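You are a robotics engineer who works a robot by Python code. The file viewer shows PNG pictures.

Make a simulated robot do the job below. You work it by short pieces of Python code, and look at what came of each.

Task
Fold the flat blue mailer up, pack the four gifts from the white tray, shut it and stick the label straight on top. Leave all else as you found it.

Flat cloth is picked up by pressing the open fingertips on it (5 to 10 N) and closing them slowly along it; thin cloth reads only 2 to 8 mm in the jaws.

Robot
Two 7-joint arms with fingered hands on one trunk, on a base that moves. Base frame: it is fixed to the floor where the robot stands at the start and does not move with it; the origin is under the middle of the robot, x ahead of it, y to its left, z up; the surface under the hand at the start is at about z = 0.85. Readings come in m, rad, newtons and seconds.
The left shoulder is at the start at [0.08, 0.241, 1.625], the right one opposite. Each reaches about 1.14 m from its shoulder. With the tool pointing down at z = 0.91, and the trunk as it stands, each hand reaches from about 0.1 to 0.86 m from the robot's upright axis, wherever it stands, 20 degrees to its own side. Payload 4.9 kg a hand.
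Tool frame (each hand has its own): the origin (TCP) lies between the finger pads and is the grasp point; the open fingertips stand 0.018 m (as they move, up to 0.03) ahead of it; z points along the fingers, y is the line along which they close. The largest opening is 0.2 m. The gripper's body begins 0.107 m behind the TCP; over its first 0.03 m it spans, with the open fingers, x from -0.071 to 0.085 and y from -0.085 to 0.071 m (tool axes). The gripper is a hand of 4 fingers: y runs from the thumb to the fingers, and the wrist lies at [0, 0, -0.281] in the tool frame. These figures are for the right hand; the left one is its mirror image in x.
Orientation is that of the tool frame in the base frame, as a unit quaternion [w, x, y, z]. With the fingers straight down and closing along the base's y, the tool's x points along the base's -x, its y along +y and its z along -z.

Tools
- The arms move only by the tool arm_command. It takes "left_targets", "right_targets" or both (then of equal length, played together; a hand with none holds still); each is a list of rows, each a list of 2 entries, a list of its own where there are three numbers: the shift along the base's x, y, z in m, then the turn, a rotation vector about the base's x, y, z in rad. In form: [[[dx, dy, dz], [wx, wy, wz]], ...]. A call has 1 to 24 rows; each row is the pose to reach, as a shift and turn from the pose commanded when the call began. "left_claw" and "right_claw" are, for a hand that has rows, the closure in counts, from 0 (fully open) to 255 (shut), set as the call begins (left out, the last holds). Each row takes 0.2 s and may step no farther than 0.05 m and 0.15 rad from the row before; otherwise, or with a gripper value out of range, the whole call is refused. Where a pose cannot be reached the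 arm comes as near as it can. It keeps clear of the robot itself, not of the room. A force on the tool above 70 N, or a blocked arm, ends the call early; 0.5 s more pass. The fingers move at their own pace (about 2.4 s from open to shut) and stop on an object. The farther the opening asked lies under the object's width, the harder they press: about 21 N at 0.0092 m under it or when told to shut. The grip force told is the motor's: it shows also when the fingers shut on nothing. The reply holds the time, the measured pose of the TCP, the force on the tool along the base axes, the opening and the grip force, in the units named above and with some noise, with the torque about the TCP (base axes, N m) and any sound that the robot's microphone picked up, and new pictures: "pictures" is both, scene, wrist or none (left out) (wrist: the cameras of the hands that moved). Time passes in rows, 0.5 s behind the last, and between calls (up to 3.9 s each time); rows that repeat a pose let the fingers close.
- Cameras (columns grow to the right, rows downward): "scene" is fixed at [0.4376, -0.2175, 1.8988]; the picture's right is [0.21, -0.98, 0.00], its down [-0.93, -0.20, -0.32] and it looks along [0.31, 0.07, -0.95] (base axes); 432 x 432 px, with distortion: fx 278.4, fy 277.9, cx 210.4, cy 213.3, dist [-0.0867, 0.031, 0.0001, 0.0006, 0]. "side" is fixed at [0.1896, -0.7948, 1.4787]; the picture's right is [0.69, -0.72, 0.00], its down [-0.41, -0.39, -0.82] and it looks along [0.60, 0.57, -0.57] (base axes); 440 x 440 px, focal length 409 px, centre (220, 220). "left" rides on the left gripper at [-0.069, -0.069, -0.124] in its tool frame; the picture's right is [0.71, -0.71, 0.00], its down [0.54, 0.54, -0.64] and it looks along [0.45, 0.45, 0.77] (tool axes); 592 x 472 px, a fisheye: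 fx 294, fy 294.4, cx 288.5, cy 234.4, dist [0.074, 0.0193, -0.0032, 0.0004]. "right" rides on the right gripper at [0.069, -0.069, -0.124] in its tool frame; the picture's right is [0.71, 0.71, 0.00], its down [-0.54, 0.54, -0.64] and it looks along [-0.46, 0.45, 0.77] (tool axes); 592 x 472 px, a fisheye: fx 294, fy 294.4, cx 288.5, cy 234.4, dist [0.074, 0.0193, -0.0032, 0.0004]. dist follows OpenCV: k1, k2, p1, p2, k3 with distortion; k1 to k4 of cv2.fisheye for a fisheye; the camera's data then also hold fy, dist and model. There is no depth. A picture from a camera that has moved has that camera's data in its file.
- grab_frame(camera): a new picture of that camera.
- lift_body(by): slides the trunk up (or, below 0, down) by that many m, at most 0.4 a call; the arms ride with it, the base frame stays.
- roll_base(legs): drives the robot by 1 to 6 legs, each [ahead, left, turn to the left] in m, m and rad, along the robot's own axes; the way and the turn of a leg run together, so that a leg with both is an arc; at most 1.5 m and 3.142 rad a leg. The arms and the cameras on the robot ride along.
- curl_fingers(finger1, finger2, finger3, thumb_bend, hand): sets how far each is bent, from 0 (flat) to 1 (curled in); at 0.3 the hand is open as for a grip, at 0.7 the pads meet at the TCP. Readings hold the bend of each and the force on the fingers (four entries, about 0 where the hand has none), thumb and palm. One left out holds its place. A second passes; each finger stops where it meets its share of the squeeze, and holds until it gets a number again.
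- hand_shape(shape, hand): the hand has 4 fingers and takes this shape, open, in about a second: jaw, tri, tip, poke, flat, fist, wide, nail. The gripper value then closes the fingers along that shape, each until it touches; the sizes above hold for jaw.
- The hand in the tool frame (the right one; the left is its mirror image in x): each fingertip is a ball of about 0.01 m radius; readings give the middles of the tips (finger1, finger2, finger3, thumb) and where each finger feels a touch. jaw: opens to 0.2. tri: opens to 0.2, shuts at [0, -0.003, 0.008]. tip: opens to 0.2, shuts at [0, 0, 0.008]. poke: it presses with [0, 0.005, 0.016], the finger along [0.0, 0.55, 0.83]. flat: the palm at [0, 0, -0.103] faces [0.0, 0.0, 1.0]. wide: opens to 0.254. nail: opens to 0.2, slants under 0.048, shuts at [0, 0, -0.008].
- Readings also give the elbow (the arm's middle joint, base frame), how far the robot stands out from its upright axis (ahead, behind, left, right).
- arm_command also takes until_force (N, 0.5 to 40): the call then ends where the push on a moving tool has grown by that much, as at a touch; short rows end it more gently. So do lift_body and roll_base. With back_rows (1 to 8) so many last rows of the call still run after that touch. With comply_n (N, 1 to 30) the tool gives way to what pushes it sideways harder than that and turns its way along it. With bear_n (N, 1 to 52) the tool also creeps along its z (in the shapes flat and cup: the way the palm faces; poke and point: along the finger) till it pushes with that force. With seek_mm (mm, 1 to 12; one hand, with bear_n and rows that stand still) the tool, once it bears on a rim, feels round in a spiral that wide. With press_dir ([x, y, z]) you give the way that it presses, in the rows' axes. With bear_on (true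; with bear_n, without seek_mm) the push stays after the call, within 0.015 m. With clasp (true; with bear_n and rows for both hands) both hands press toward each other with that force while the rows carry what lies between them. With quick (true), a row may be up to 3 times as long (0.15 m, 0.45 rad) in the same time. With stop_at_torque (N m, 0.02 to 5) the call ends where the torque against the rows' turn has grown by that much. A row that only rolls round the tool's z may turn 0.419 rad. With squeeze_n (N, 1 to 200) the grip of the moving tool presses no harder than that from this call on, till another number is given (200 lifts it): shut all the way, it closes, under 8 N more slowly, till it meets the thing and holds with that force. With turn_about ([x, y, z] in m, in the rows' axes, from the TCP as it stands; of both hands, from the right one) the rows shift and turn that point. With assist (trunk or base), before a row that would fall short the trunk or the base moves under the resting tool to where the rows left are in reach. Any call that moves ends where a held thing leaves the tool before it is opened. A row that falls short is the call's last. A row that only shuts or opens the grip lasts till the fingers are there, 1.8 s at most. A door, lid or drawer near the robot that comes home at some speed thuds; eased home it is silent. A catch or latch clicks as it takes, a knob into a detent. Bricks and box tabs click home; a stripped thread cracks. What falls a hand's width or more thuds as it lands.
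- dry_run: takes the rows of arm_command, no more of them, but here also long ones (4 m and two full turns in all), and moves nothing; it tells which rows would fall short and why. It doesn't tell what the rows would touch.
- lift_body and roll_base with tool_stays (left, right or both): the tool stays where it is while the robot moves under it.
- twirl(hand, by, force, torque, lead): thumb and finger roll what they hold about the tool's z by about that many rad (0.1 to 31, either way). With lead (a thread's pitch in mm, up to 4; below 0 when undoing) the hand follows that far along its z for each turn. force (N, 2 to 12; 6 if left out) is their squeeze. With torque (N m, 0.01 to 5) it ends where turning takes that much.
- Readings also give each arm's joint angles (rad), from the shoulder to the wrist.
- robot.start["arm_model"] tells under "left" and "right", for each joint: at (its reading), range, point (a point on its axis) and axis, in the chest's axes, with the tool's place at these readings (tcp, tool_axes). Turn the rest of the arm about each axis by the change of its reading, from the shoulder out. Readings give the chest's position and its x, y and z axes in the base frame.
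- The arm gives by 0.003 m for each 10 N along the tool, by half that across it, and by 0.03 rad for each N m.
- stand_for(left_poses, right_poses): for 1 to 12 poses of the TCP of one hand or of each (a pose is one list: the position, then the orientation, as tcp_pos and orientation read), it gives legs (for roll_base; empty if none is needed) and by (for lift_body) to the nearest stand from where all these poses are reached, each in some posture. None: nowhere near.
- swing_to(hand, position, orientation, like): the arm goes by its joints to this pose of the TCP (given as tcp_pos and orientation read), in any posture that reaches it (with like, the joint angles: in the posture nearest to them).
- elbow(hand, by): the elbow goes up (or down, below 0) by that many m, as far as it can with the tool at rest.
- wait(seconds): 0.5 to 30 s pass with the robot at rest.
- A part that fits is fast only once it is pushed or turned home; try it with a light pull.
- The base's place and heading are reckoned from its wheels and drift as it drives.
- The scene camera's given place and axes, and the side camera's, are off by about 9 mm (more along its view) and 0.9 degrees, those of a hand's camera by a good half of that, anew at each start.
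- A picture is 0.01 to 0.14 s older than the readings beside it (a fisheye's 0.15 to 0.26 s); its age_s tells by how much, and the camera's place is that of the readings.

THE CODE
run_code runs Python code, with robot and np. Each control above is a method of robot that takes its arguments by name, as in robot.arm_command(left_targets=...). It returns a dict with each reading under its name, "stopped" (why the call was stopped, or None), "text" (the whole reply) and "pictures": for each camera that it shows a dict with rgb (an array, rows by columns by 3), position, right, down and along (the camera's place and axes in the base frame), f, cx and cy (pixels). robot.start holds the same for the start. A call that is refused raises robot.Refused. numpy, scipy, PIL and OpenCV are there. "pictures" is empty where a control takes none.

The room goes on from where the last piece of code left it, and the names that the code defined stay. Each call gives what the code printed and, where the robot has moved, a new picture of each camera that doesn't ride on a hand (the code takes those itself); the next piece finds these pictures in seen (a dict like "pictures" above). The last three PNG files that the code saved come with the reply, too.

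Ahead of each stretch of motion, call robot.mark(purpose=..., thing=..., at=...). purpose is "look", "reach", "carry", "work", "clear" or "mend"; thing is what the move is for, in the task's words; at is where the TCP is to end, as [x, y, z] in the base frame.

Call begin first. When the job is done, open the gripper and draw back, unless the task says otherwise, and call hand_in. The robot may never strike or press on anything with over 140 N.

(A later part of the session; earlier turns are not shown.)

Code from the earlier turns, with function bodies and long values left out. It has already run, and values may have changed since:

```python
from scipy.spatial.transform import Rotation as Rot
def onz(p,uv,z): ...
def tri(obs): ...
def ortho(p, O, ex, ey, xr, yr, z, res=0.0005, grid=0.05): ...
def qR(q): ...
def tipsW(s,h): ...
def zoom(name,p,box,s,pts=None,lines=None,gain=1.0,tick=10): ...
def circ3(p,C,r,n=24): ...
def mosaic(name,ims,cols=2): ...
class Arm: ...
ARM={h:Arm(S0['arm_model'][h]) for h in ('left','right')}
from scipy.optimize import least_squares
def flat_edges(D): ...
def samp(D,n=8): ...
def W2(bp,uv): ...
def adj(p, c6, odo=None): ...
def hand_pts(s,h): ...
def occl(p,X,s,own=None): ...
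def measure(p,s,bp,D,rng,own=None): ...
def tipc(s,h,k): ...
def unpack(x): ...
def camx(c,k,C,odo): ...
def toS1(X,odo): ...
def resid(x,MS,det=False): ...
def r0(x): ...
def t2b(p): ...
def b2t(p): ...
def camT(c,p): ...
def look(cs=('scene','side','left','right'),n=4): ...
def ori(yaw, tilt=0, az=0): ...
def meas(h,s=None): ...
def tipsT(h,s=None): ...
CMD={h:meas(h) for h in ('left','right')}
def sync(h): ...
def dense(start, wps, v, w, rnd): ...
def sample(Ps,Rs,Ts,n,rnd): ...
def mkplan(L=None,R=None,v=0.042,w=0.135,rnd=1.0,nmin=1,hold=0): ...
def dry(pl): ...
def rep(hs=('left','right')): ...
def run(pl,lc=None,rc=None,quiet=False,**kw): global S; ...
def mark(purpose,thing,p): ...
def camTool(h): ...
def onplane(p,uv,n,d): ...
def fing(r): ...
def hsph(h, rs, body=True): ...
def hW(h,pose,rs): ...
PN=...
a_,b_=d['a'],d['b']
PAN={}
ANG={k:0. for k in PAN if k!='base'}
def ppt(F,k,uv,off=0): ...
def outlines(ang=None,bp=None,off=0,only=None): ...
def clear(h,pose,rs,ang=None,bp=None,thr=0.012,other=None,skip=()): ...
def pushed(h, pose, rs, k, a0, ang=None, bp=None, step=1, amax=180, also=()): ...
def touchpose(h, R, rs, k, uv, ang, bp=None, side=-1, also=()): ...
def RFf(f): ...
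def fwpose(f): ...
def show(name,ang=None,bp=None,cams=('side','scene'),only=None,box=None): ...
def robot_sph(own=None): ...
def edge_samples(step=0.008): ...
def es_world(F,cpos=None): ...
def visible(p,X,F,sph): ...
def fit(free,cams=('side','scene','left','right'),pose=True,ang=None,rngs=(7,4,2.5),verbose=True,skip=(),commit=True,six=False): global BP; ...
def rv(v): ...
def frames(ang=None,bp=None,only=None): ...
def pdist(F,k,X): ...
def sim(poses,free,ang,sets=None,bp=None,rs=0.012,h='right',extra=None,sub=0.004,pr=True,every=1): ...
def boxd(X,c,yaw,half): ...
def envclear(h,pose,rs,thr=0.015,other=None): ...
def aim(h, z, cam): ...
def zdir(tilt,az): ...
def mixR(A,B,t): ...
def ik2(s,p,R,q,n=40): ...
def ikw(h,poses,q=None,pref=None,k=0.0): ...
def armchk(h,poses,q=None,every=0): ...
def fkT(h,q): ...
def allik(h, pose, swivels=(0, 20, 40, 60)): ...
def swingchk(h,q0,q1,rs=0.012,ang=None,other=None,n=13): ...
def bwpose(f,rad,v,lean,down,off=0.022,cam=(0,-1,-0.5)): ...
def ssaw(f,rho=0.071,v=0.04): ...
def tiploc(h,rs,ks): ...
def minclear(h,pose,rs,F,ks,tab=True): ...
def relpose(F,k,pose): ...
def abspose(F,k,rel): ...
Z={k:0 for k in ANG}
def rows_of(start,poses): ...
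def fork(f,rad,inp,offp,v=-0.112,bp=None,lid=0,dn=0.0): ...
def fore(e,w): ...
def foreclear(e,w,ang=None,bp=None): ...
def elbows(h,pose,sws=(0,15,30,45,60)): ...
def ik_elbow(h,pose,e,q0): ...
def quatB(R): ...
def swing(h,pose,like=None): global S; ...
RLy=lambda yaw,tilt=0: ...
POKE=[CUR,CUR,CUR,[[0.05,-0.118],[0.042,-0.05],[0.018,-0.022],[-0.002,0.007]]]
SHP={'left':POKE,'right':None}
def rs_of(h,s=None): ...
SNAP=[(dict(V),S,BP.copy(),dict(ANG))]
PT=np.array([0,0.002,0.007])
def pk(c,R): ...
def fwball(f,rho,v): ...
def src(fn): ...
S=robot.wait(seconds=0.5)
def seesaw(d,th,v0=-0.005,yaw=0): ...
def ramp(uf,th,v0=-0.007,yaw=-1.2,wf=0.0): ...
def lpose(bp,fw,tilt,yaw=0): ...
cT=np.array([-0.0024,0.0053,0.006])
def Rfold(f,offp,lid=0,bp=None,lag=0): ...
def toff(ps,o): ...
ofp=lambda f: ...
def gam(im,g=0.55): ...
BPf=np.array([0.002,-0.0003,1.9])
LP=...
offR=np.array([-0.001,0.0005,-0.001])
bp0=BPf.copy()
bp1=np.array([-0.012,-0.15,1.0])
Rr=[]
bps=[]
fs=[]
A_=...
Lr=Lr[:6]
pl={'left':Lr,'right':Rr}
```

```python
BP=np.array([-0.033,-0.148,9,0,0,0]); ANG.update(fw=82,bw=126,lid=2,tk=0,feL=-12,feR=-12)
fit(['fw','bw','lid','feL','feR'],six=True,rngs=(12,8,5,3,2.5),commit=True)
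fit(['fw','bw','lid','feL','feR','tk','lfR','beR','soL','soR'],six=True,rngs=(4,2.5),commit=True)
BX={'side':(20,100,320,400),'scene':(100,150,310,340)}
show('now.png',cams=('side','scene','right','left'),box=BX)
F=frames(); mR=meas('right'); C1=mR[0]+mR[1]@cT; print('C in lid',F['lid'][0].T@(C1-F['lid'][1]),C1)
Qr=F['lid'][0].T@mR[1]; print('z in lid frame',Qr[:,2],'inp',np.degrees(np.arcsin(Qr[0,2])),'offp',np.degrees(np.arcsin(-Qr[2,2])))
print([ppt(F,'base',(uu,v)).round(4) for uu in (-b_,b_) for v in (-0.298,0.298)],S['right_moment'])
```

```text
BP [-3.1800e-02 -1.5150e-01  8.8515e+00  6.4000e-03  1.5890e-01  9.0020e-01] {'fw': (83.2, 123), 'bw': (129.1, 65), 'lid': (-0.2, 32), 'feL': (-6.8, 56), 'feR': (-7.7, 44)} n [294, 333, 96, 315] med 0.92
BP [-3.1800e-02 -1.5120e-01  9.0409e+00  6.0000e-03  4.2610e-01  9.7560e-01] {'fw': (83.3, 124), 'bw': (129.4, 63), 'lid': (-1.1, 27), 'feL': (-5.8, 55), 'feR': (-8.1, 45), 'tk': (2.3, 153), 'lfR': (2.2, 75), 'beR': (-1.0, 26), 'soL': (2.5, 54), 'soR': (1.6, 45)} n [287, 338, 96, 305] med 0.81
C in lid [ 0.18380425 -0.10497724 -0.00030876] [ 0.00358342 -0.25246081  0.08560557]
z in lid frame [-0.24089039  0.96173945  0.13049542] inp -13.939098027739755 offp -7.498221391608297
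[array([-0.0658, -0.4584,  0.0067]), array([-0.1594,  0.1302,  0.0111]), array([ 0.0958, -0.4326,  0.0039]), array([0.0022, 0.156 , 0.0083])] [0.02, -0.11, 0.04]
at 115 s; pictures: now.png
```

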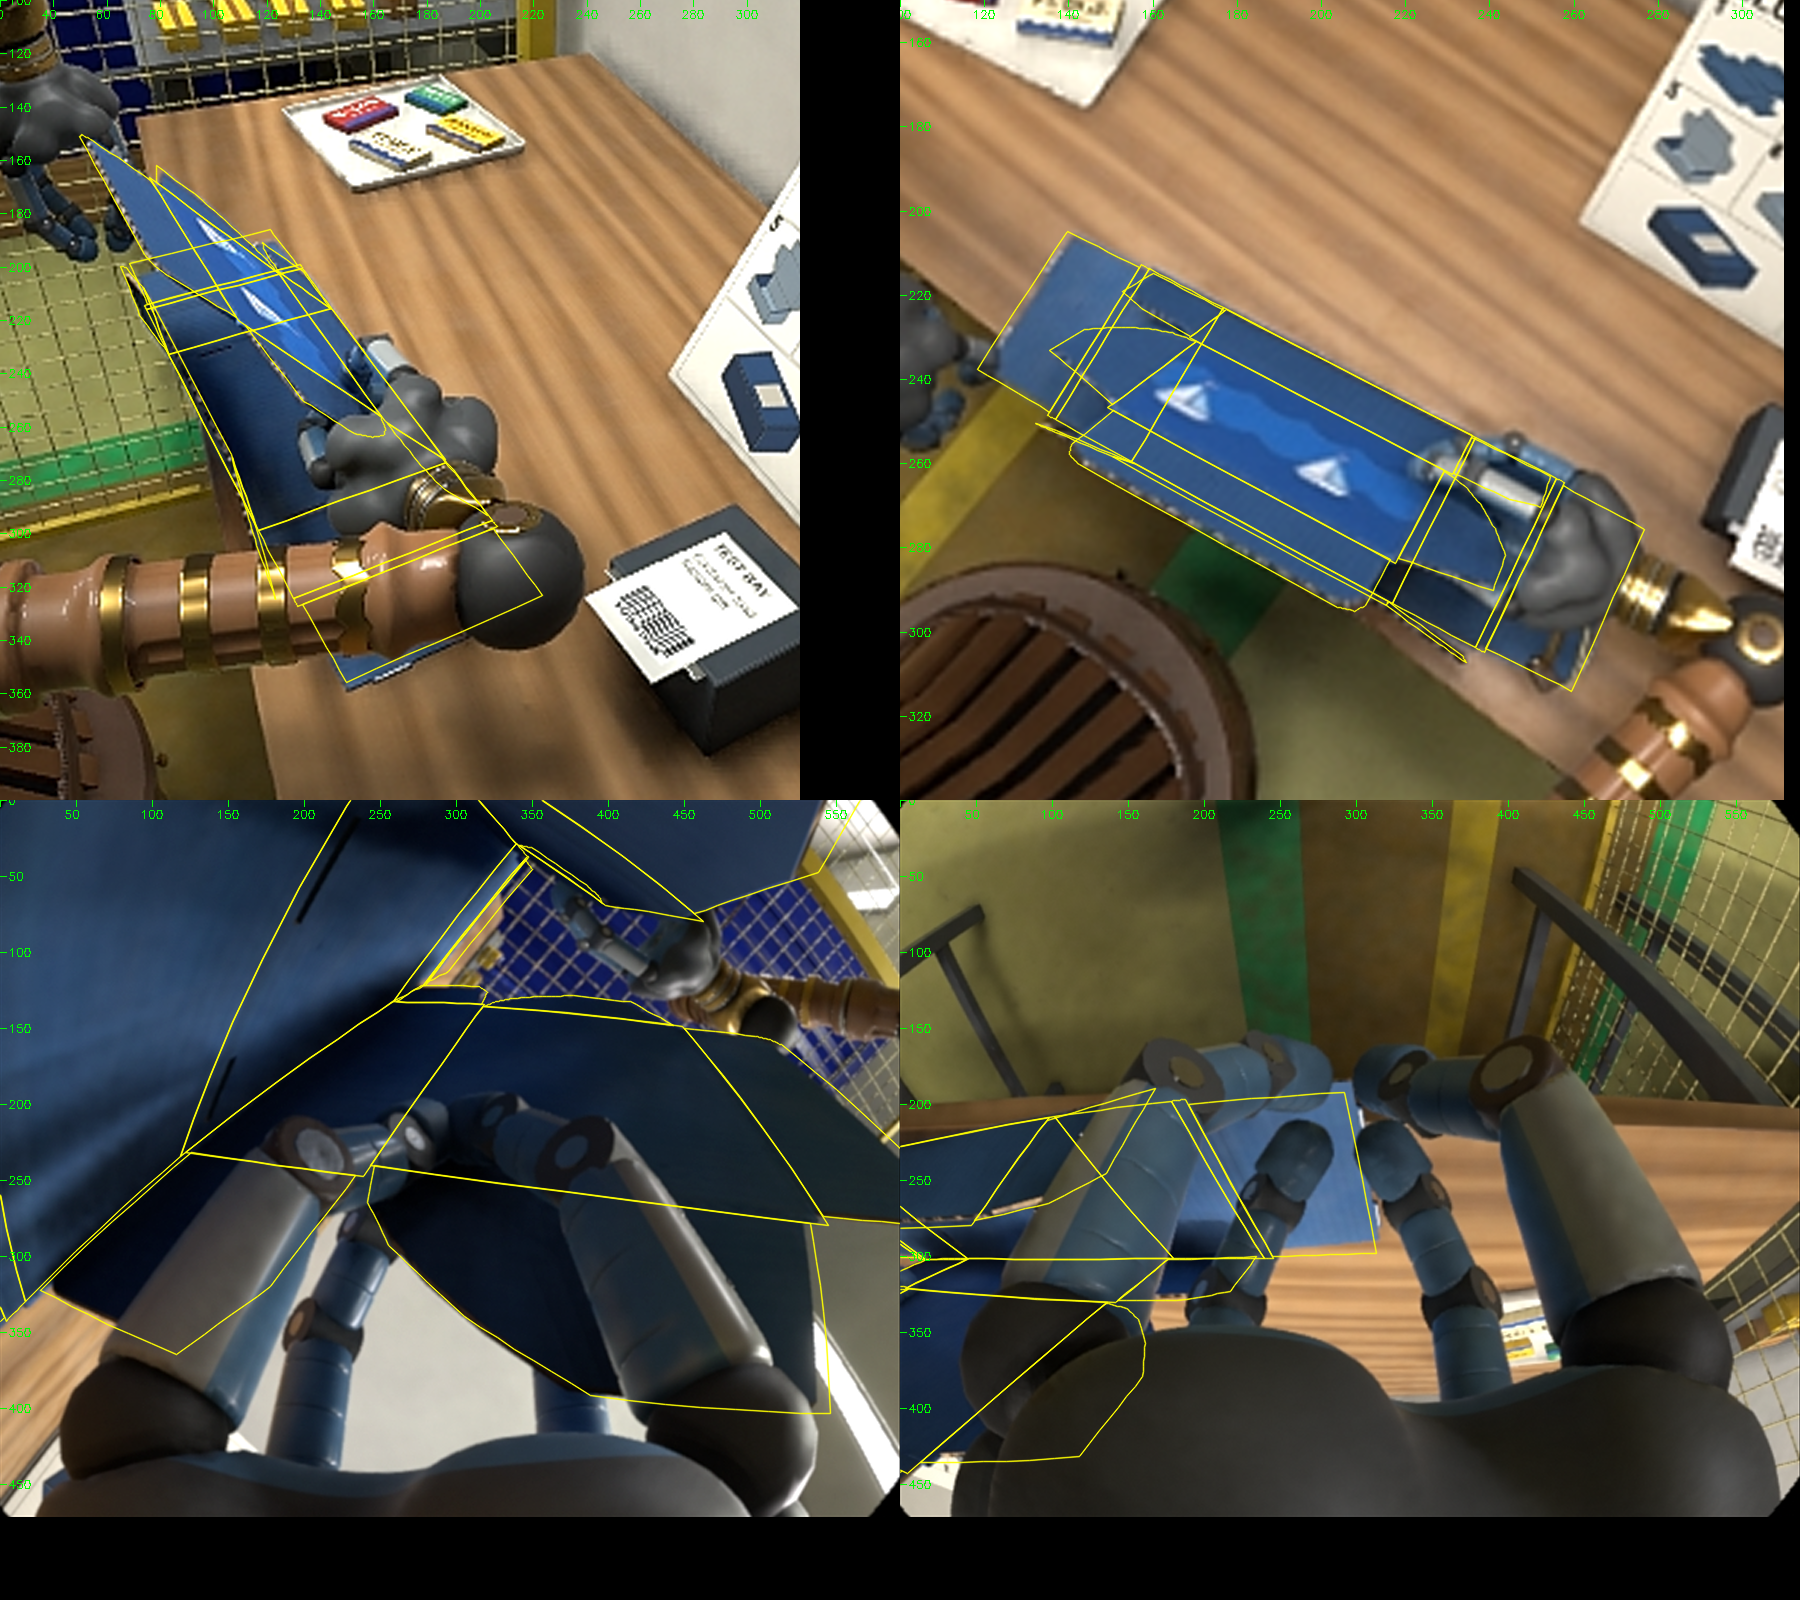

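```python
BP=np.array([-0.0318,-0.1512,9.0]); ANG.update(soL=0,soR=0,lfR=0,beR=0,tk=0,lid=0,feL=-7,feR=-7,fw=83,bw=128)
# base flat on the table; place it so that the measured pinch point lies on the lid
cl=np.array([0.187,-0.105,0]); thn=180-np.degrees(np.arcsin((C1[2]-0.0015)/(cl[0]-b_))); print(thn)
Ft=frames({'bw':thn},np.array([0,0,9.0])); BPf=np.r_[(C1-ppt(Ft,'lid',cl[:2]))[:2],9.0]; print(BPf)
Ft=frames({'bw':thn},BPf); Qrel0=Ft['lid'][0].T@mR[1]; off0=np.degrees(np.arcsin(-Qrel0[2,2])); offR=CMD['right'][0]-mR[0]; print(off0,offR)
for f in (140,145,148,151):
    for op in (-12,-16,-20,-24):
        ps=Rfold(f,op,lid=-4); print(f,op,ps[0].round(3),clear('right',ps,[0.015]*4,{'bw':f,'lid':-4,'beR':-15},BPf,thr=0.012,skip=('lid','bw')))
print(clear('left',meas('left'),rs_of('left'),{'bw':150,'lid':0},BPf,thr=0.05))
```

```text
126.87566706633939
[-0.03137882 -0.15168944  9.        ]
-7.169806974813815 [ 0.00292231 -0.00221368 -0.00097033]
140 -12 [-0.014 -0.263  0.067] {'beR': (6, 'f3 tip'), 'lfR': (-1, 'f3 tip'), 'soR': (11, 'th prox')}
140 -16 [-0.014 -0.263  0.068] {'beR': (7, 'f3 tip'), 'lfR': (0, 'f3 tip')}
140 -20 [-0.013 -0.263  0.068] {'beR': (7, 'th tip'), 'lfR': (-3, 'f1 prox')}
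140 -24 [-0.013 -0.263  0.068] {'beR': (6, 'th tip'), 'lfR': (-9, 'f1 prox')}
145 -12 [-0.019 -0.263  0.06 ] {'beR': (6, 'f3 tip'), 'lfR': (-1, 'f3 tip'), 'soR': (4, 'th prox'), 'siR': (5, 'cam'), 'table': (7, 'th prox')}
145 -16 [-0.019 -0.264  0.06 ] {'beR': (7, 'f3 tip'), 'lfR': (0, 'f3 tip'), 'soR': (7, 'th prox'), 'table': (10, 'th prox')}
145 -20 [-0.019 -0.264  0.061] {'beR': (7, 'th tip'), 'lfR': (-3, 'f1 prox'), 'soR': (11, 'th prox')}
145 -24 [-0.018 -0.264  0.061] {'beR': (6, 'th tip'), 'lfR': (-9, 'f1 prox')}
148 -12 [-0.022 -0.264  0.055] {'feR': (9, 'f1 prox'), 'beR': (6, 'f3 tip'), 'lfR': (-1, 'f3 tip'), 'soR': (-1, 'th prox'), 'ssR': (12, 'th prox'), 'siR': (-4, 'cam'), 'table': (-1, 'cam')}
148 -16 [-0.022 -0.264  0.056] {'feR': (11, 'f1 prox'), 'beR': (7, 'f3 tip'), 'lfR': (0, 'f3 tip'), 'soR': (3, 'th prox'), 'siR': (5, 'cam'), 'table': (6, 'th prox')}
148 -20 [-0.021 -0.264  0.056] {'beR': (7, 'th tip'), 'lfR': (-3, 'f1 prox'), 'soR': (7, 'th prox'), 'table': (10, 'th prox')}
148 -24 [-0.021 -0.264  0.056] {'beR': (6, 'th tip'), 'lfR': (-9, 'f1 prox'), 'soR': (12, 'th prox')}
151 -12 [-0.025 -0.264  0.05 ] {'base': (11, 'th tip'), 'feR': (5, 'f1 prox'), 'beR': (6, 'f3 tip'), 'lfR': (-1, 'f3 tip'), 'soR': (-5, 'th prox'), 'ssR': (8, 'th prox'), 'siR': (-12, 'cam'), 'table': (-9, 'cam')}
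151 -16 [-0.024 -0.265  0.051] {'feR': (7, 'f1 prox'), 'beR': (7, 'f3 tip'), 'lfR': (0, 'f3 tip'), 'soR': (-1, 'th prox'), 'ssR': (12, 'th prox'), 'siR': (-3, 'cam'), 'table': (0, 'cam')}
151 -20 [-0.024 -0.265  0.051] {'feR': (10, 'f1 prox'), 'beR': (7, 'th tip'), 'lfR': (-3, 'f1 prox'), 'soR': (3, 'th prox'), 'siR': (6, 'cam'), 'table': (6, 'th prox')}
151 -24 [-0.024 -0.265  0.052] {'beR': (6, 'th tip'), 'lfR': (-9, 'f1 prox'), 'soR': (8, 'th prox'), 'table': (11, 'th prox')}
{'siL': (45, 'f2 tip')}
at 115 s; pictures: none, as the robot has not moved
```

```python
ofp=lambda f: np.interp(f,[84,110,127,149],[-2,-5,-8,-21])
offR=np.array([0.001,-0.001,-0.001])
Rr=[toff(Rfold(f,ofp(f),lid=-3*min(1,(f-127)/10)),offR+[0,0,-0.001]) for f in (132,137,142,146,149,149)]
mark('work','blue mailer: crease the back wall',Rr[-1][0])
run({'right':Rr})
V=look(n=1); SNAP['bwmax']=V
A_,bp_=fit(['fw','bw','lid','beR','beL'],six=False,rngs=(7,4,2.5),commit=False,ang={'bw':148,'lid':-2,'beR':-15,'beL':-15})
show('now.png',ang=A_,bp=bp_,cams=('side','scene','right'),box=BX)
```

```text
R p [-0.0216 -0.2649  0.0592] z [-0.13  0.9  -0.41] F [ 4.1  0.1 18.1] w 0.0095 g 17.6 ff [0.7, 13.4, 19.1, 0.0, 0.0, 0.1] q [1.42, 0.44, -1.31, 1.47, 1.57, -1.8, -1.87]
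t 116.1 stopped: None ["right joints allow a turn about the tool's z of: [4.887, -1.047]"]
Traceback (most recent call last):
  File "code97", line 7, in <module>
    V=look(n=1); SNAP['bwmax']=V
                 ~~~~^^^^^^^^^
TypeError: list indices must be integers or slices, not str
at 116 s; pictures: scene, side
```

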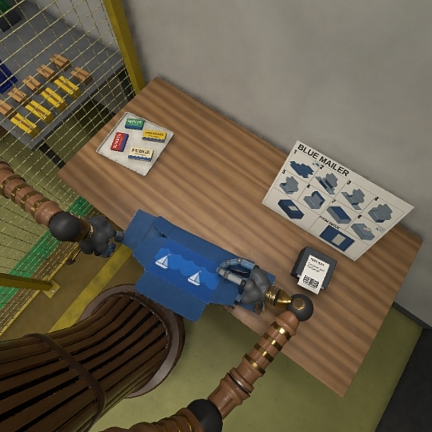

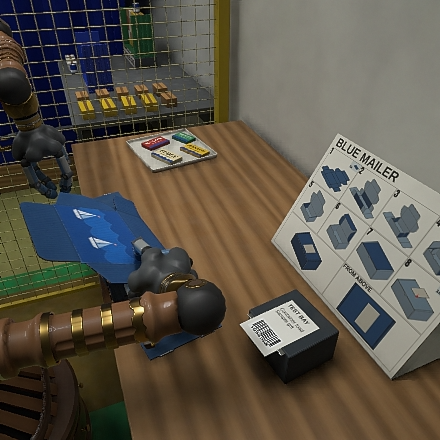

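```python
A_,bp_=fit(['fw','bw','lid','beR','beL','tk','lfL','lfR'],six=False,rngs=(10,7,4,2.5),commit=False,ang={'bw':145,'lid':8,'beR':-15,'beL':-15})
show('now.png',ang=A_,bp=bp_,cams=('side','scene','right','left'),box=BX)
print(S['right_moment'],S['right_touch'],S['right_fingertips'])
```

```text
BP [-0.0391 -0.1524 10.047 ] {'fw': (85.0, 80), 'bw': (142.6, 56), 'lid': (10.9, 47), 'beR': (-7.5, 28), 'beL': (-9.4, 69), 'tk': (1.7, 128), 'lfL': (0.5, 108), 'lfR': (-5.9, 61)} n [215, 270, 83, 302] med 0.46
[0.39, -0.31, -0.32] [[0.0485, 0.01, -0.0839], [0.0015, 0.0176, 0.0141], [-0.0131, 0.0035, 0.0138], None] [[0.0104, 0.0046, 0.0084], [-0.0024, 0.02, 0.0034], [-0.0159, 0.0079, 0.0047], [-0.0003, -0.0035, 0.0061]]
at 116 s; pictures: now.png
```

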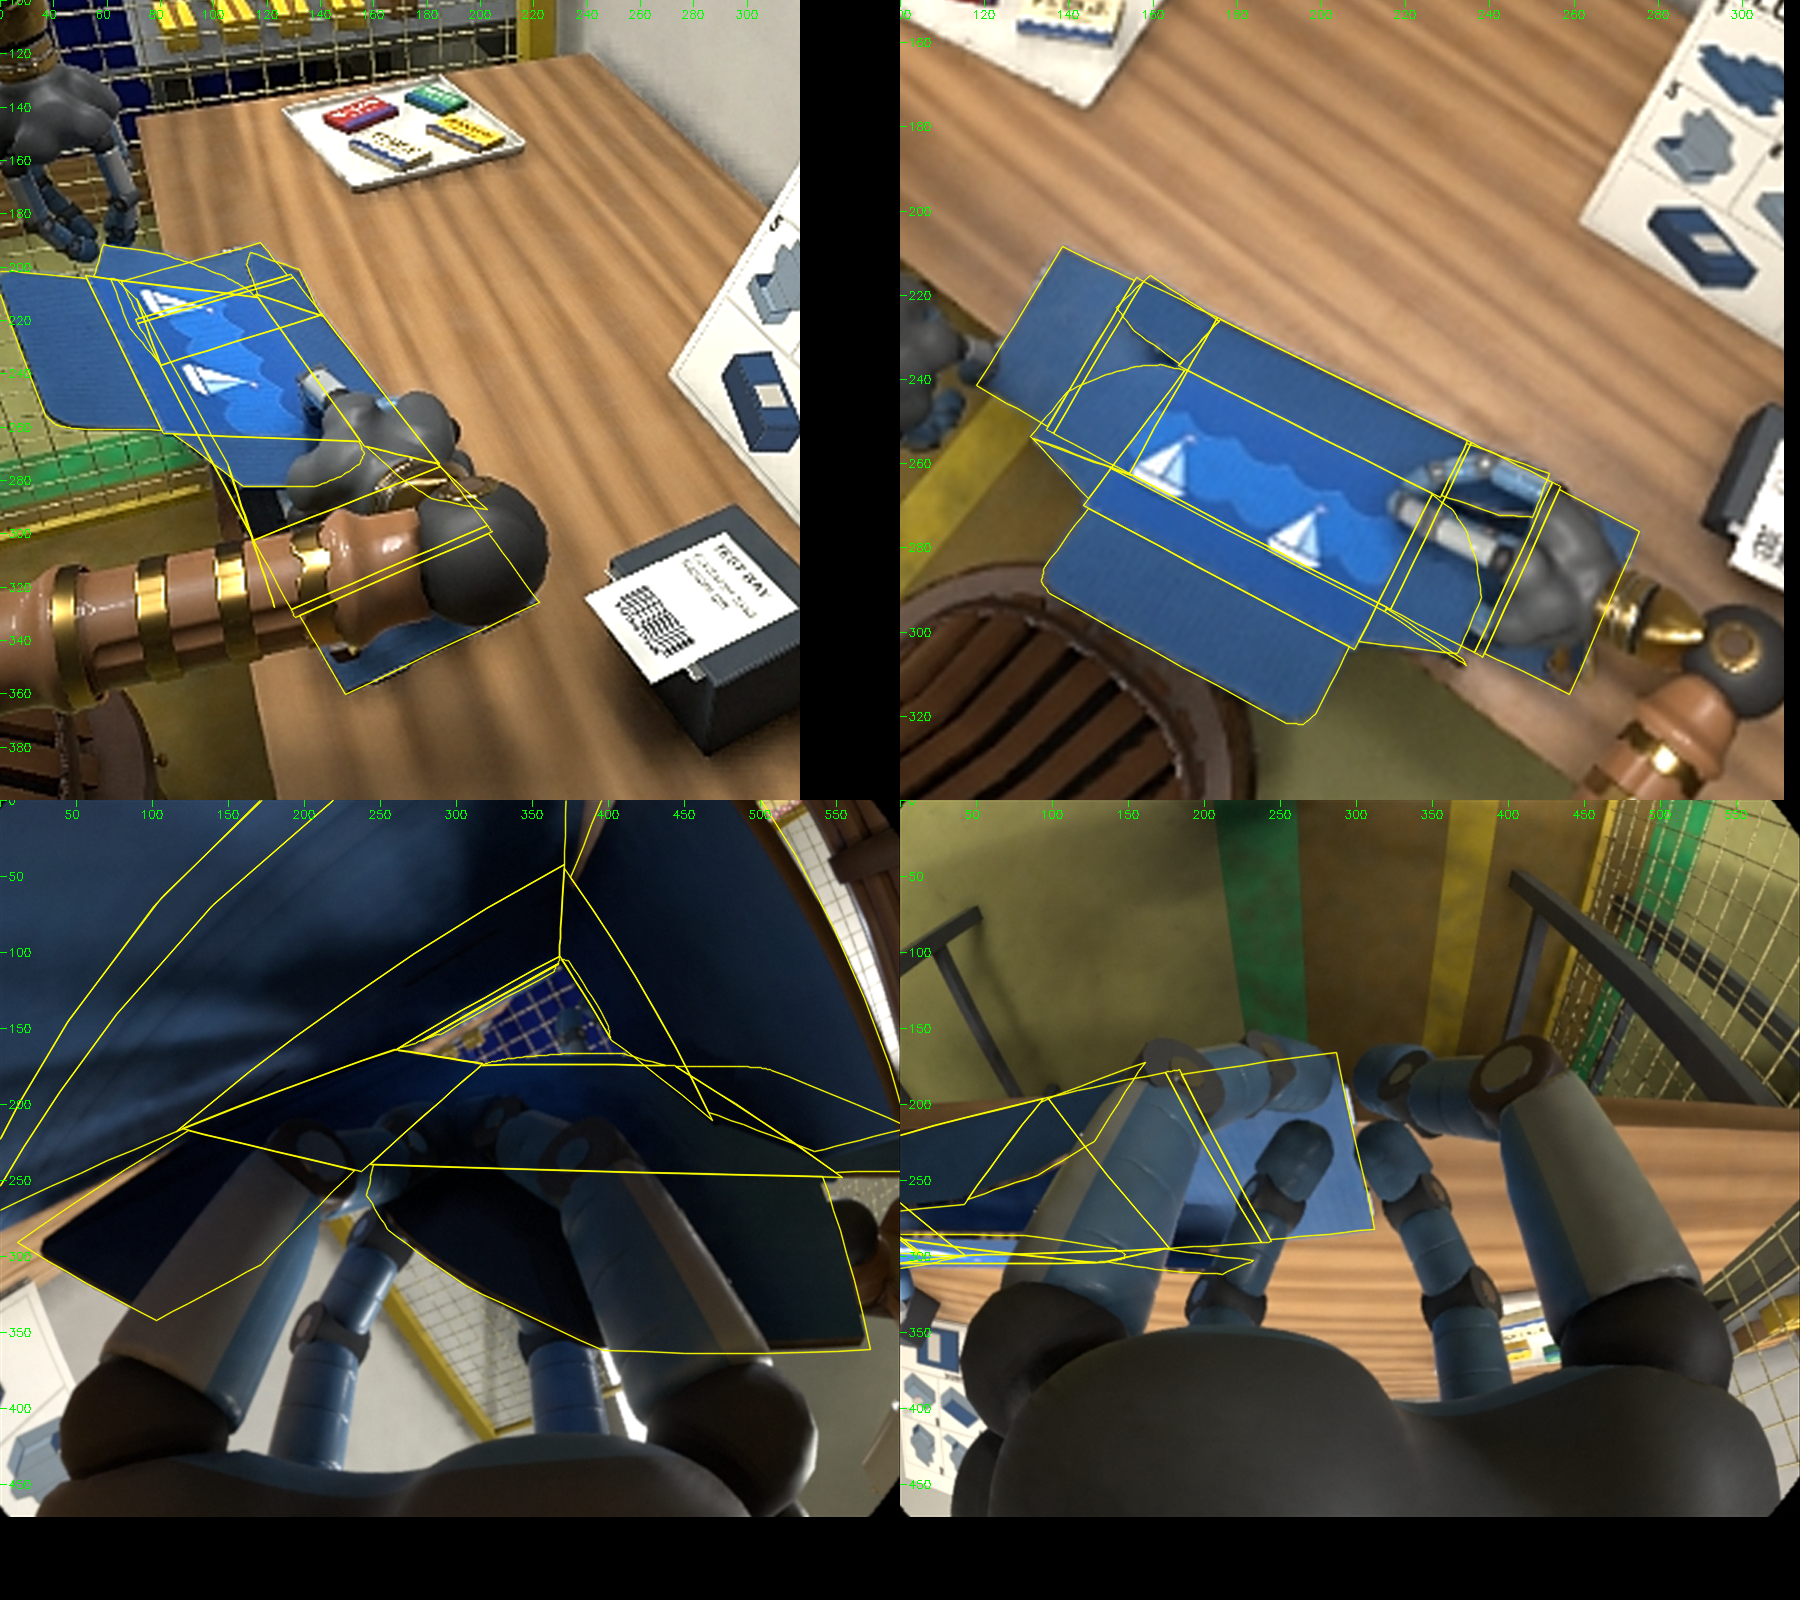

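```python
BP=np.array(bp_); ANG.update(A_); F=frames(); mR=meas('right'); C1=mR[0]+mR[1]@cT; print(F['lid'][0].T@(C1-F['lid'][1]))
Qr=F['lid'][0].T@mR[1]; print('inp',np.degrees(np.arcsin(Qr[0,2])),'offp',np.degrees(np.arcsin(-Qr[2,2])))
BPf=np.array([-0.037,-0.152,9.7]); cl=np.array([0.186,-0.105,0])
fs=[144,138,131,124,117,110,103,96,89,83,80]
Rr=[toff(Rfold(f,ofp(f),lid=-3),np.array([0.001,-0.001,0.0005])) for f in fs]
print(CMD['right'][0],[r[0].round(3) for r in Rr[::2]]); print([envclear('right',r,[0.015]*4,thr=0.03) for r in Rr[-2:]])
armchk('right',Rr)
mark('work','blue mailer: let the back wall come upright',Rr[-1][0])
run({'right':Rr})
V=look(n=2); ANG.update(bw=80,lid=-1,beR=-3,beL=-3,tk=0,lfL=0,lfR=0,fw=83)
fit(['fw','bw','lid','beR','beL','feL','feR'],six=False,rngs=(10,7,4,2.5))
BX={'side':(20,80,320,400),'scene':(100,150,310,340)}
show('now.png',cams=('side','scene','right','left'),box=BX)
```

```text
[ 0.18443089 -0.10613479 -0.00190202]
inp -11.931346071632886 offp -20.548931865970932
[-0.0214857  -0.26552548  0.05213019] [array([-0.02 , -0.265,  0.061]), array([-0.006, -0.262,  0.078]), array([ 0.014, -0.258,  0.093]), array([ 0.037, -0.254,  0.102]), array([ 0.061, -0.25 ,  0.106]), array([ 0.077, -0.247,  0.105])]
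[{}, {}]
right forearm-trunk 0.473 ik err 0.0000 last q [ 0.91  0.73 -1.17  0.97  1.97 -1.77 -0.78] elbow [-0.25 -0.49  0.28] max|v| 0.49 min elbow w 0.21
R p [ 0.0774 -0.249   0.1067] z [-0.26  0.94 -0.22] F [-0.4 -0.6  0.2] w 0.008 g 12.8 ff [0.1, 7.8, 8.5, 0.1, 0.0, 0.0] q [0.94, 0.72, -1.18, 1.03, 1.96, -1.78, -0.76]
t 119.1 stopped: None ["right joints allow a turn about the tool's z of: [4.014, -2.269]"]
BP [-0.0429 -0.1515  7.7159] {'fw': (81.3, 90), 'bw': (74.9, 71), 'lid': (-0.0, 37), 'beR': (-0.1, 29), 'beL': (-2.6, 89), 'feL': (-5.2, 77), 'feR': (-175.2, 20)} n [385, 488, 106, 177] med 0.78
at 119 s; pictures: scene, side, now.png
```

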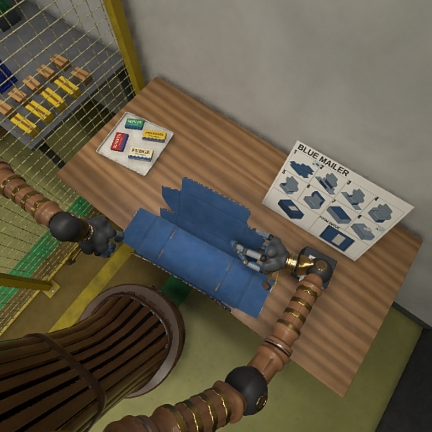

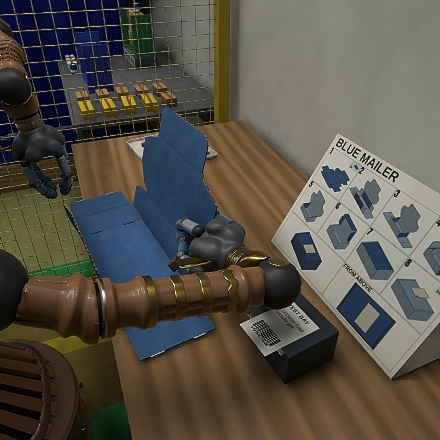

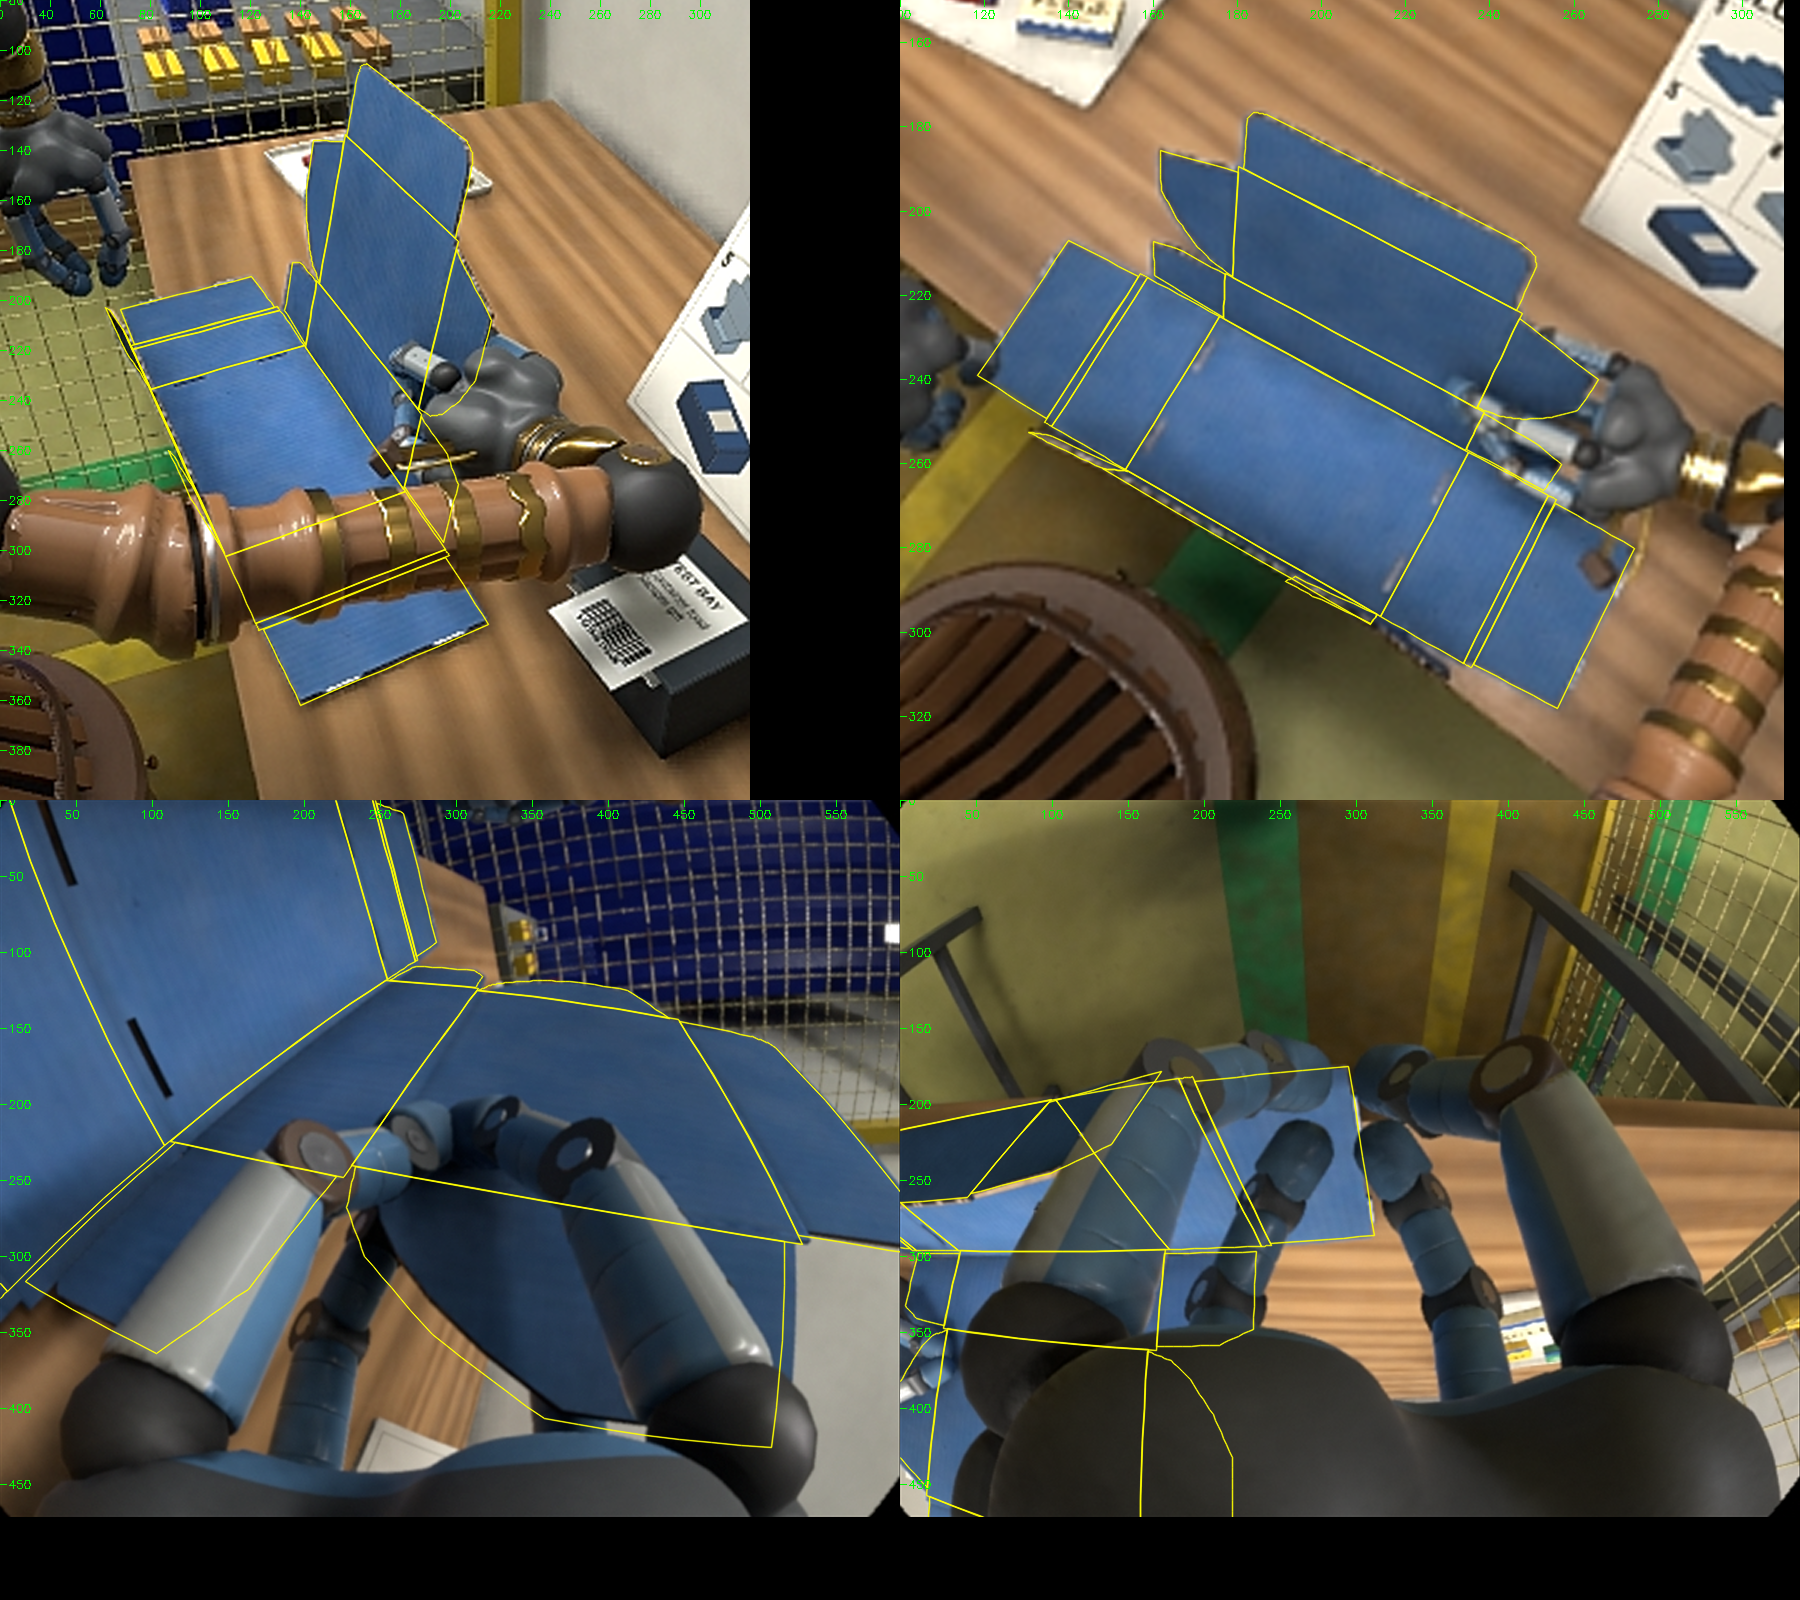

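```python
ANG.update(feR=-6,beR=-1,lid=0); print(np.round(POKE,3),PT,SHP)
def bx(p,bp=None):
    bp=BP if bp is None else bp; return rv((0,0,np.radians(bp[2])))@np.array(p,float)+[bp[0],bp[1],0]
def bR(bp=None): return rv((0,0,np.radians((BP if bp is None else bp)[2])))
def xb(p,bp=None):
    bp=BP if bp is None else bp; return bR(bp).T@(np.array(p,float)-[bp[0],bp[1],0])
print(xb(meas('right')[0]))
RH=bR()@aim('right',zdir(38,90),(-1,0,0))
pH=touchpose('right',RH,[0.035]*4,'base',(-0.002,-0.04),{},side=1); print(pH,xb(pH))
R0=CMD['right'][1]; p0=CMD['right'][0]
wps=[(p0+bR()@[0,-0.002,0.001],None,0.001),(p0+bR()@[0.001,-0.06,0.008],R0,0.03),(p0+bR()@[-0.005,-0.105,0.016],mixR(R0,RH,0.12),0.03),(bx((0.05,-0.205,0.125)),mixR(R0,RH,0.4)),(bx((0.005,-0.15,0.11)),mixR(R0,RH,0.8)),(pH+bR()@[0,-0.03,0.03],RH),(pH+[0,0,0.003],RH,0.02)]
pl=mkplan(R=wps,rnd=0.7)
for ps in pl['right']: print(xb(ps[0]).round(3),clear('right',ps,[0.035]*4,thr=0.012),envclear('right',ps,[0.035]*4,thr=0.025))
dry(pl); armchk('right',pl['right'],every=3)
```

```text
[[[ 0.05  -0.118]
  [ 0.09  -0.059]
  [ 0.064 -0.033]
  [ 0.031 -0.035]]

 [[ 0.05  -0.118]
  [ 0.09  -0.059]
  [ 0.064 -0.033]
  [ 0.031 -0.035]]

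 [[ 0.05  -0.118]
  [ 0.09  -0.059]
  [ 0.064 -0.033]
  [ 0.031 -0.035]]

 [[ 0.05  -0.118]
  [ 0.042 -0.05 ]
  [ 0.018 -0.022]
  [-0.002  0.007]]] [0.    0.002 0.007] {'left': None, 'right': None}
[ 0.10612004 -0.11274774  0.10670009]
[-0.0388231  -0.19626222  0.03630409] [-0.002      -0.04492529  0.03630409]
[ 0.106 -0.111  0.106] {'bw': (8, 'f3 tip'), 'lid': (7, 'f2 tip'), 'lfR': (11, 'f3 tip')} {}
[ 0.106 -0.114  0.106] {'bw': (7, 'f3 tip'), 'lid': (7, 'f2 tip'), 'lfR': (9, 'f3 tip')} {}
[ 0.107 -0.132  0.108] {'bw': (7, 'f3 tip'), 'lid': (6, 'f2 tip'), 'beR': (8, 'f3 tip'), 'lfR': (7, 'f2 tip')} {}
[ 0.107 -0.16   0.112] {'beR': (9, 'f3 tip'), 'lfR': (6, 'f2 tip')} {'disp': (18, 'palm')}
[ 0.105 -0.188  0.116] {'beR': (11, 'f3 tip'), 'lfR': (2, 'f2 tip')} {'disp': (10, 'palm'), 'label': (18, 'palm')}
[ 0.095 -0.209  0.121] {'lfR': (-5, 'f2 tip')} {'label': (24, 'palm')}
[ 0.067 -0.208  0.123] {'lfR': (6, 'f2 tip')} {}
[ 0.041 -0.192  0.121] {} {}
[ 0.02  -0.168  0.115] {} {}
[ 0.006 -0.14   0.103] {} {}
[ 0.001 -0.106  0.084] {} {}
[-0.001 -0.077  0.066] {} {}
[-0.002 -0.059  0.052] {} {'table': (19, 'f3 tip')}
[-0.002 -0.045  0.039] {'base': (3, 'f3 tip'), 'table': (6, 'f3 tip')} {'table': (6, 'f3 tip')}
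14 rows: every row is in reach
right fingertips at the last pose, as now bent (base frame): [[0.582, -0.14, 0.89], [0.599, -0.147, 0.892], [0.595, -0.159, 0.882], [0.579, -0.151, 0.882]]
right forearm-trunk 0.481 ik err 0.0002 last q [ 1.49  0.53 -1.68  1.86  1.18 -1.6  -0.5 ] elbow [-0.41 -0.49  0.21] max|v| 0.55 min elbow w 0.21
   [ 0.91  0.73 -1.17  0.99  1.97 -1.77 -0.77] [-0.25 -0.49  0.28] [ 0.15 -0.51  0.17] 0.0
   [ 0.9   0.79 -1.15  0.88  1.99 -1.84 -0.83] [-0.24 -0.5   0.3 ] [ 0.16 -0.56  0.18] 0.0
   [ 1.13  0.78 -1.23  1.17  1.83 -1.82 -0.76] [-0.29 -0.54  0.3 ] [ 0.11 -0.6   0.24] 0.0002
   [ 1.43  0.65 -1.47  1.75  1.46 -1.72 -0.57] [-0.39 -0.53  0.25] [ 0.02 -0.48  0.3 ] 0.0
   [ 1.49  0.55 -1.66  1.87  1.21 -1.62 -0.5 ] [-0.41 -0.49  0.22] [-0.01 -0.38  0.27] 0.0
at 119 s; pictures: scene, side
```

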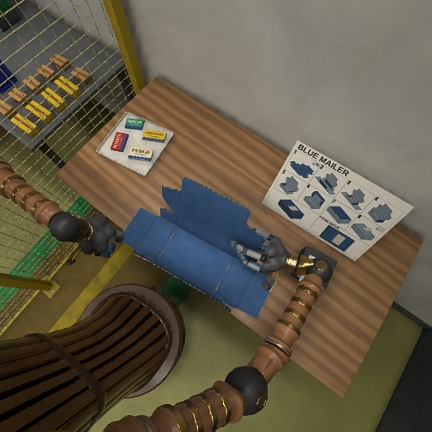

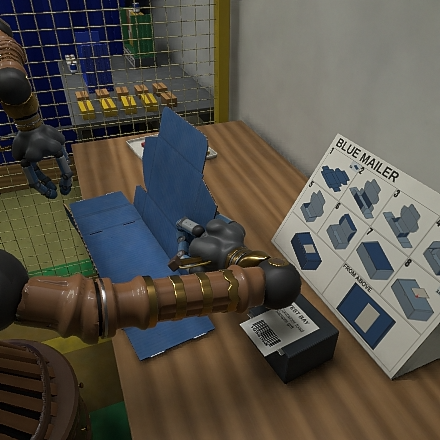

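```python
Ra=rv((0,0,np.radians(-7)))@mixR(R0,RH,0.06); Rb=rv((0,0,np.radians(-8)))@mixR(R0,RH,0.2)
wps=[(p0+bR()@[0,-0.002,0.001],None,0.001),(p0+bR()@[0.001,-0.06,0.008],Ra,0.03),(p0+bR()@[0.0,-0.122,0.014],Rb,0.03),(bx((0.05,-0.215,0.125)),mixR(Rb,RH,0.35)),(bx((0.005,-0.15,0.11)),mixR(Rb,RH,0.8)),(pH+bR()@[0,-0.03,0.03],RH),(pH+[0,0,0.003],RH,0.02)]
plR=mkplan(R=wps,rnd=0.7)
for ps in plR['right'][:9]: print(xb(ps[0]).round(3),clear('right',ps,[0.035]*4,thr=0.012),envclear('right',ps,[0.035]*4,thr=0.025))
def pokeR(h,tilt,az,faz):
    # hand axis by tilt/az; the finger slants toward azimuth faz (box frame)
    z=zdir(tilt,az); Q=rv(np.radians(tilt)*np.array([np.sin(np.radians(az)),-np.cos(np.radians(az)),0]))
    y=Q@np.array([np.cos(np.radians(faz)),np.sin(np.radians(faz)),0]); return bR()@np.c_[np.cross(y,z),y,z]
def earball(k,phi,s=0.058,hh=0.04,ang=None):
    sg=-1 if k[0]=='f' else 1; sv=1 if k[2]=='L' else -1
    return ppt(frames({**(ang or {}),k:phi}),k,(sg*(b_+hh),sv*(0.1273+s)),-0.0135)
def minclr(h,pose,rs,ang,skiptip=(),other=None):
    L=hW(h,pose,rs); F=frames(ang); best=(9,None,None)
    for k in PAN:
        dd=pdist(F,k,L[:,:3])-L[:,3]
        if k in skiptip: dd=np.where(L[:,4]>=10,dd+0.012,dd) if True else dd
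        i=dd.argmin()
        if dd[i]<best[0]: best=(dd[i],k,PN[int(L[i,4])])
    if other is not None:
        dd=np.linalg.norm(L[:,None,:3]-other[None,:,:3],axis=2)-L[:,None,3]-other[None,:,3]
        if dd.min()-0.01<best[0]: best=(dd.min()-0.01,'other','')
    return best
oR=hW('right',(pH,RH),[0.035]*4)
for k in ('feL','beL'):
    res=[]
    for tilt in (0,15,30,45):
        for az in ((-90,) if tilt==0 else (-120,-90,-60,-30)):
            for faz in (-180,-135,-90,-45,0):
                Rk=pokeR('left',tilt,az,faz)
                c=min((minclr('left',pk(earball(k,f),Rk),POKE,{k:f,**({'feL':75} if k=='beL' else {})},skiptip=(k,),other=oR)+(f,) for f in (-5,30,60,90,115,138)),key=lambda a:a[0])
                res.append((round(c[0]*1000),tilt,az,faz)+c[1:])
    res.sort(key=lambda a:-a[0]); print(k); [print('  ',r) for r in res[:14]]
```

```text
[ 0.106 -0.111  0.106] {'bw': (8, 'f3 tip'), 'lid': (7, 'f2 tip'), 'lfR': (11, 'f3 tip')} {}
[ 0.106 -0.115  0.106] {'bw': (7, 'f3 tip'), 'lid': (7, 'f2 tip'), 'lfR': (9, 'f3 tip')} {}
[ 0.107 -0.135  0.109] {'bw': (8, 'f3 tip'), 'lid': (7, 'f2 tip'), 'beR': (8, 'f3 tip'), 'lfR': (7, 'f2 tip')} {}
[ 0.107 -0.164  0.112] {'beR': (10, 'f3 tip'), 'lfR': (7, 'f2 tip')} {'disp': (22, 'palm')}
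[ 0.107 -0.194  0.115] {'lfR': (6, 'f2 tip')} {'disp': (18, 'palm'), 'label': (20, 'palm')}
[ 0.104 -0.22   0.118] {'lfR': (12, 'f2 tip')} {'disp': (18, 'f3 prox'), 'label': (25, 'palm')}
[ 0.081 -0.225  0.122] {'lfR': (11, 'f2 tip')} {}
[ 0.049 -0.208  0.122] {} {}
[ 0.025 -0.178  0.117] {} {}
feL
   (6, 45, -120, -45, 'siL', 'f3 prox', -5)
   (4, 30, -120, -45, 'feL', 'f2 tip', 60)
   (3, 30, -90, 0, 'feL', 'th prox', 138)
   (3, 45, -120, -90, 'feL', 'f2 tip', -5)
   (3, 45, -120, 0, 'feL', 'f1 tip', -5)
   (3, 45, -90, -45, 'feL', 'f1 tip', 138)
   (2, 15, -120, -45, 'feL', 'f1 tip', 115)
   (1, 15, -120, -135, 'feL', 'th tip', -5)
   (1, 30, -90, -45, 'feL', 'f1 tip', 138)
   (0, 15, -90, -135, 'feL', 'th tip', -5)
   (0, 15, -90, -45, 'feL', 'f1 tip', 115)
   (0, 30, -120, -180, 'feL', 'f3 tip', -5)
   (0, 30, -120, -135, 'feL', 'th tip', -5)
   (0, 30, -120, 0, 'feL', 'f1 tip', -5)
beL
   (-6, 30, -30, 0, 'feL', 'th mid', 90)
   (-6, 45, -60, -135, 'feL', 'f1 tip', 138)
   (-7, 45, -60, -45, 'lfL', 'f2 prox', -5)
   (-8, 45, -90, -45, 'lfL', 'f2 prox', 60)
   (-9, 30, -60, -180, 'feL', 'f2 mid', 115)
   (-11, 30, -30, -180, 'feL', 'f2 tip', 90)
   (-11, 30, -30, -90, 'feL', 'f1 prox', 115)
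   (-11, 45, -90, -135, 'lfL', 'f3 prox', 60)
   (-12, 30, -90, -135, 'lfL', 'f3 prox', 30)
   (-12, 30, -60, 0, 'lfL', 'f2 prox', 138)
   (-12, 30, -30, -45, 'lfL', 'f2 prox', -5)
   (-12, 45, -90, -180, 'lfL', 'f3 mid', -5)
   (-13, 15, -30, -45, 'lfL', 'f2 tip', 30)
   (-13, 15, -30, 0, 'lid', 'f2 prox', 138)
at 119 s; pictures: none, as the robot has not moved
```

```python
print(ARM['left'].rng.round(2).tolist()); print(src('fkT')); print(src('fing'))
for r in (0.012,0.02,0.037,0.05,0.07,0.09,0.11): print(r,np.round(fing(r),3).tolist())
def elb_range(h,w,dz=0):
    A=ARM[h]; out=[]; q=np.array(S[h+'_joint angles'])
    w=np.array(w)-[0,0,dz]
    for sw,e,_ in elbows(h,(w,np.zeros((3,3))),sws=(90,75,60,45,30,15,0)):
        f=lambda x:(lambda P:np.r_[P[3]-e,P[5]-w])(fkT(h,np.r_[x,0,0,0])[2])
        r=least_squares(f,np.clip(q[:4],A.rng[:4,0]+1e-3,A.rng[:4,1]-1e-3),bounds=(A.rng[:4,0],A.rng[:4,1]))
        if np.linalg.norm(r.fun)<0.004: out.append((sw,e.round(2).tolist(),r.x.round(2).tolist())); q[:4]=r.x
    return out
for w in ((-0.22,0.34,0.22),(-0.15,0.35,0.22),(-0.3,0.28,0.22),(-0.15,0.24,0.26),(0.03,0.27,0.25),(-0.07,0.2,0.33),(-0.06,0.0,0.36)):
    for dz in (0,):
        o=elb_range('left',w,dz); print(w,dz,o[-1] if o else None, o[0][0] if o else None)
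```

```text
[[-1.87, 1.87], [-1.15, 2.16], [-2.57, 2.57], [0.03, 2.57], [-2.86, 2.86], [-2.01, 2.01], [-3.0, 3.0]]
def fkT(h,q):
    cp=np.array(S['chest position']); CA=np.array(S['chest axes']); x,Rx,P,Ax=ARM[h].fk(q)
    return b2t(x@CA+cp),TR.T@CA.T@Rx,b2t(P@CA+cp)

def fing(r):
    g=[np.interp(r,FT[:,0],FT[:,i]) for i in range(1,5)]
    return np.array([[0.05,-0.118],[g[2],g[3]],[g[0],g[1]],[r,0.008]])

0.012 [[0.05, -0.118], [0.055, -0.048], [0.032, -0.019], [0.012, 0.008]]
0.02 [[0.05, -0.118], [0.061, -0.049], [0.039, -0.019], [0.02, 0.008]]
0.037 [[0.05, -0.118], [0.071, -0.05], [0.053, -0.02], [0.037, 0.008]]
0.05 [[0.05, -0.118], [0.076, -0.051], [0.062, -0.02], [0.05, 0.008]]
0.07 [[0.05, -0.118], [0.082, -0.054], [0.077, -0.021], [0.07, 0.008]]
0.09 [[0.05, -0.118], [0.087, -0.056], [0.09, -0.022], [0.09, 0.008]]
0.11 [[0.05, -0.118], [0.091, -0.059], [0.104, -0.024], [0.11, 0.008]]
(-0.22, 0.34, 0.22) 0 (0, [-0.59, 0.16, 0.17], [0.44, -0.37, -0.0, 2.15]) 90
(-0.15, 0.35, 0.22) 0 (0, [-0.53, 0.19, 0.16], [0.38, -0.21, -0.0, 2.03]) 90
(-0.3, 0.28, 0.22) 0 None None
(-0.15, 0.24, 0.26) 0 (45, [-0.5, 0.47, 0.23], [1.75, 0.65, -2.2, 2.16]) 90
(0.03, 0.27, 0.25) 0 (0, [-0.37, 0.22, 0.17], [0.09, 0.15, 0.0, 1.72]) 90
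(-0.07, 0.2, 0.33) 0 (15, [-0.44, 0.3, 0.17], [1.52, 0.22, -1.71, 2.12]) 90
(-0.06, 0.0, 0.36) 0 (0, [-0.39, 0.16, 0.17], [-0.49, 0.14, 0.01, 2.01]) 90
at 119 s; pictures: none, as the robot has not moved
```

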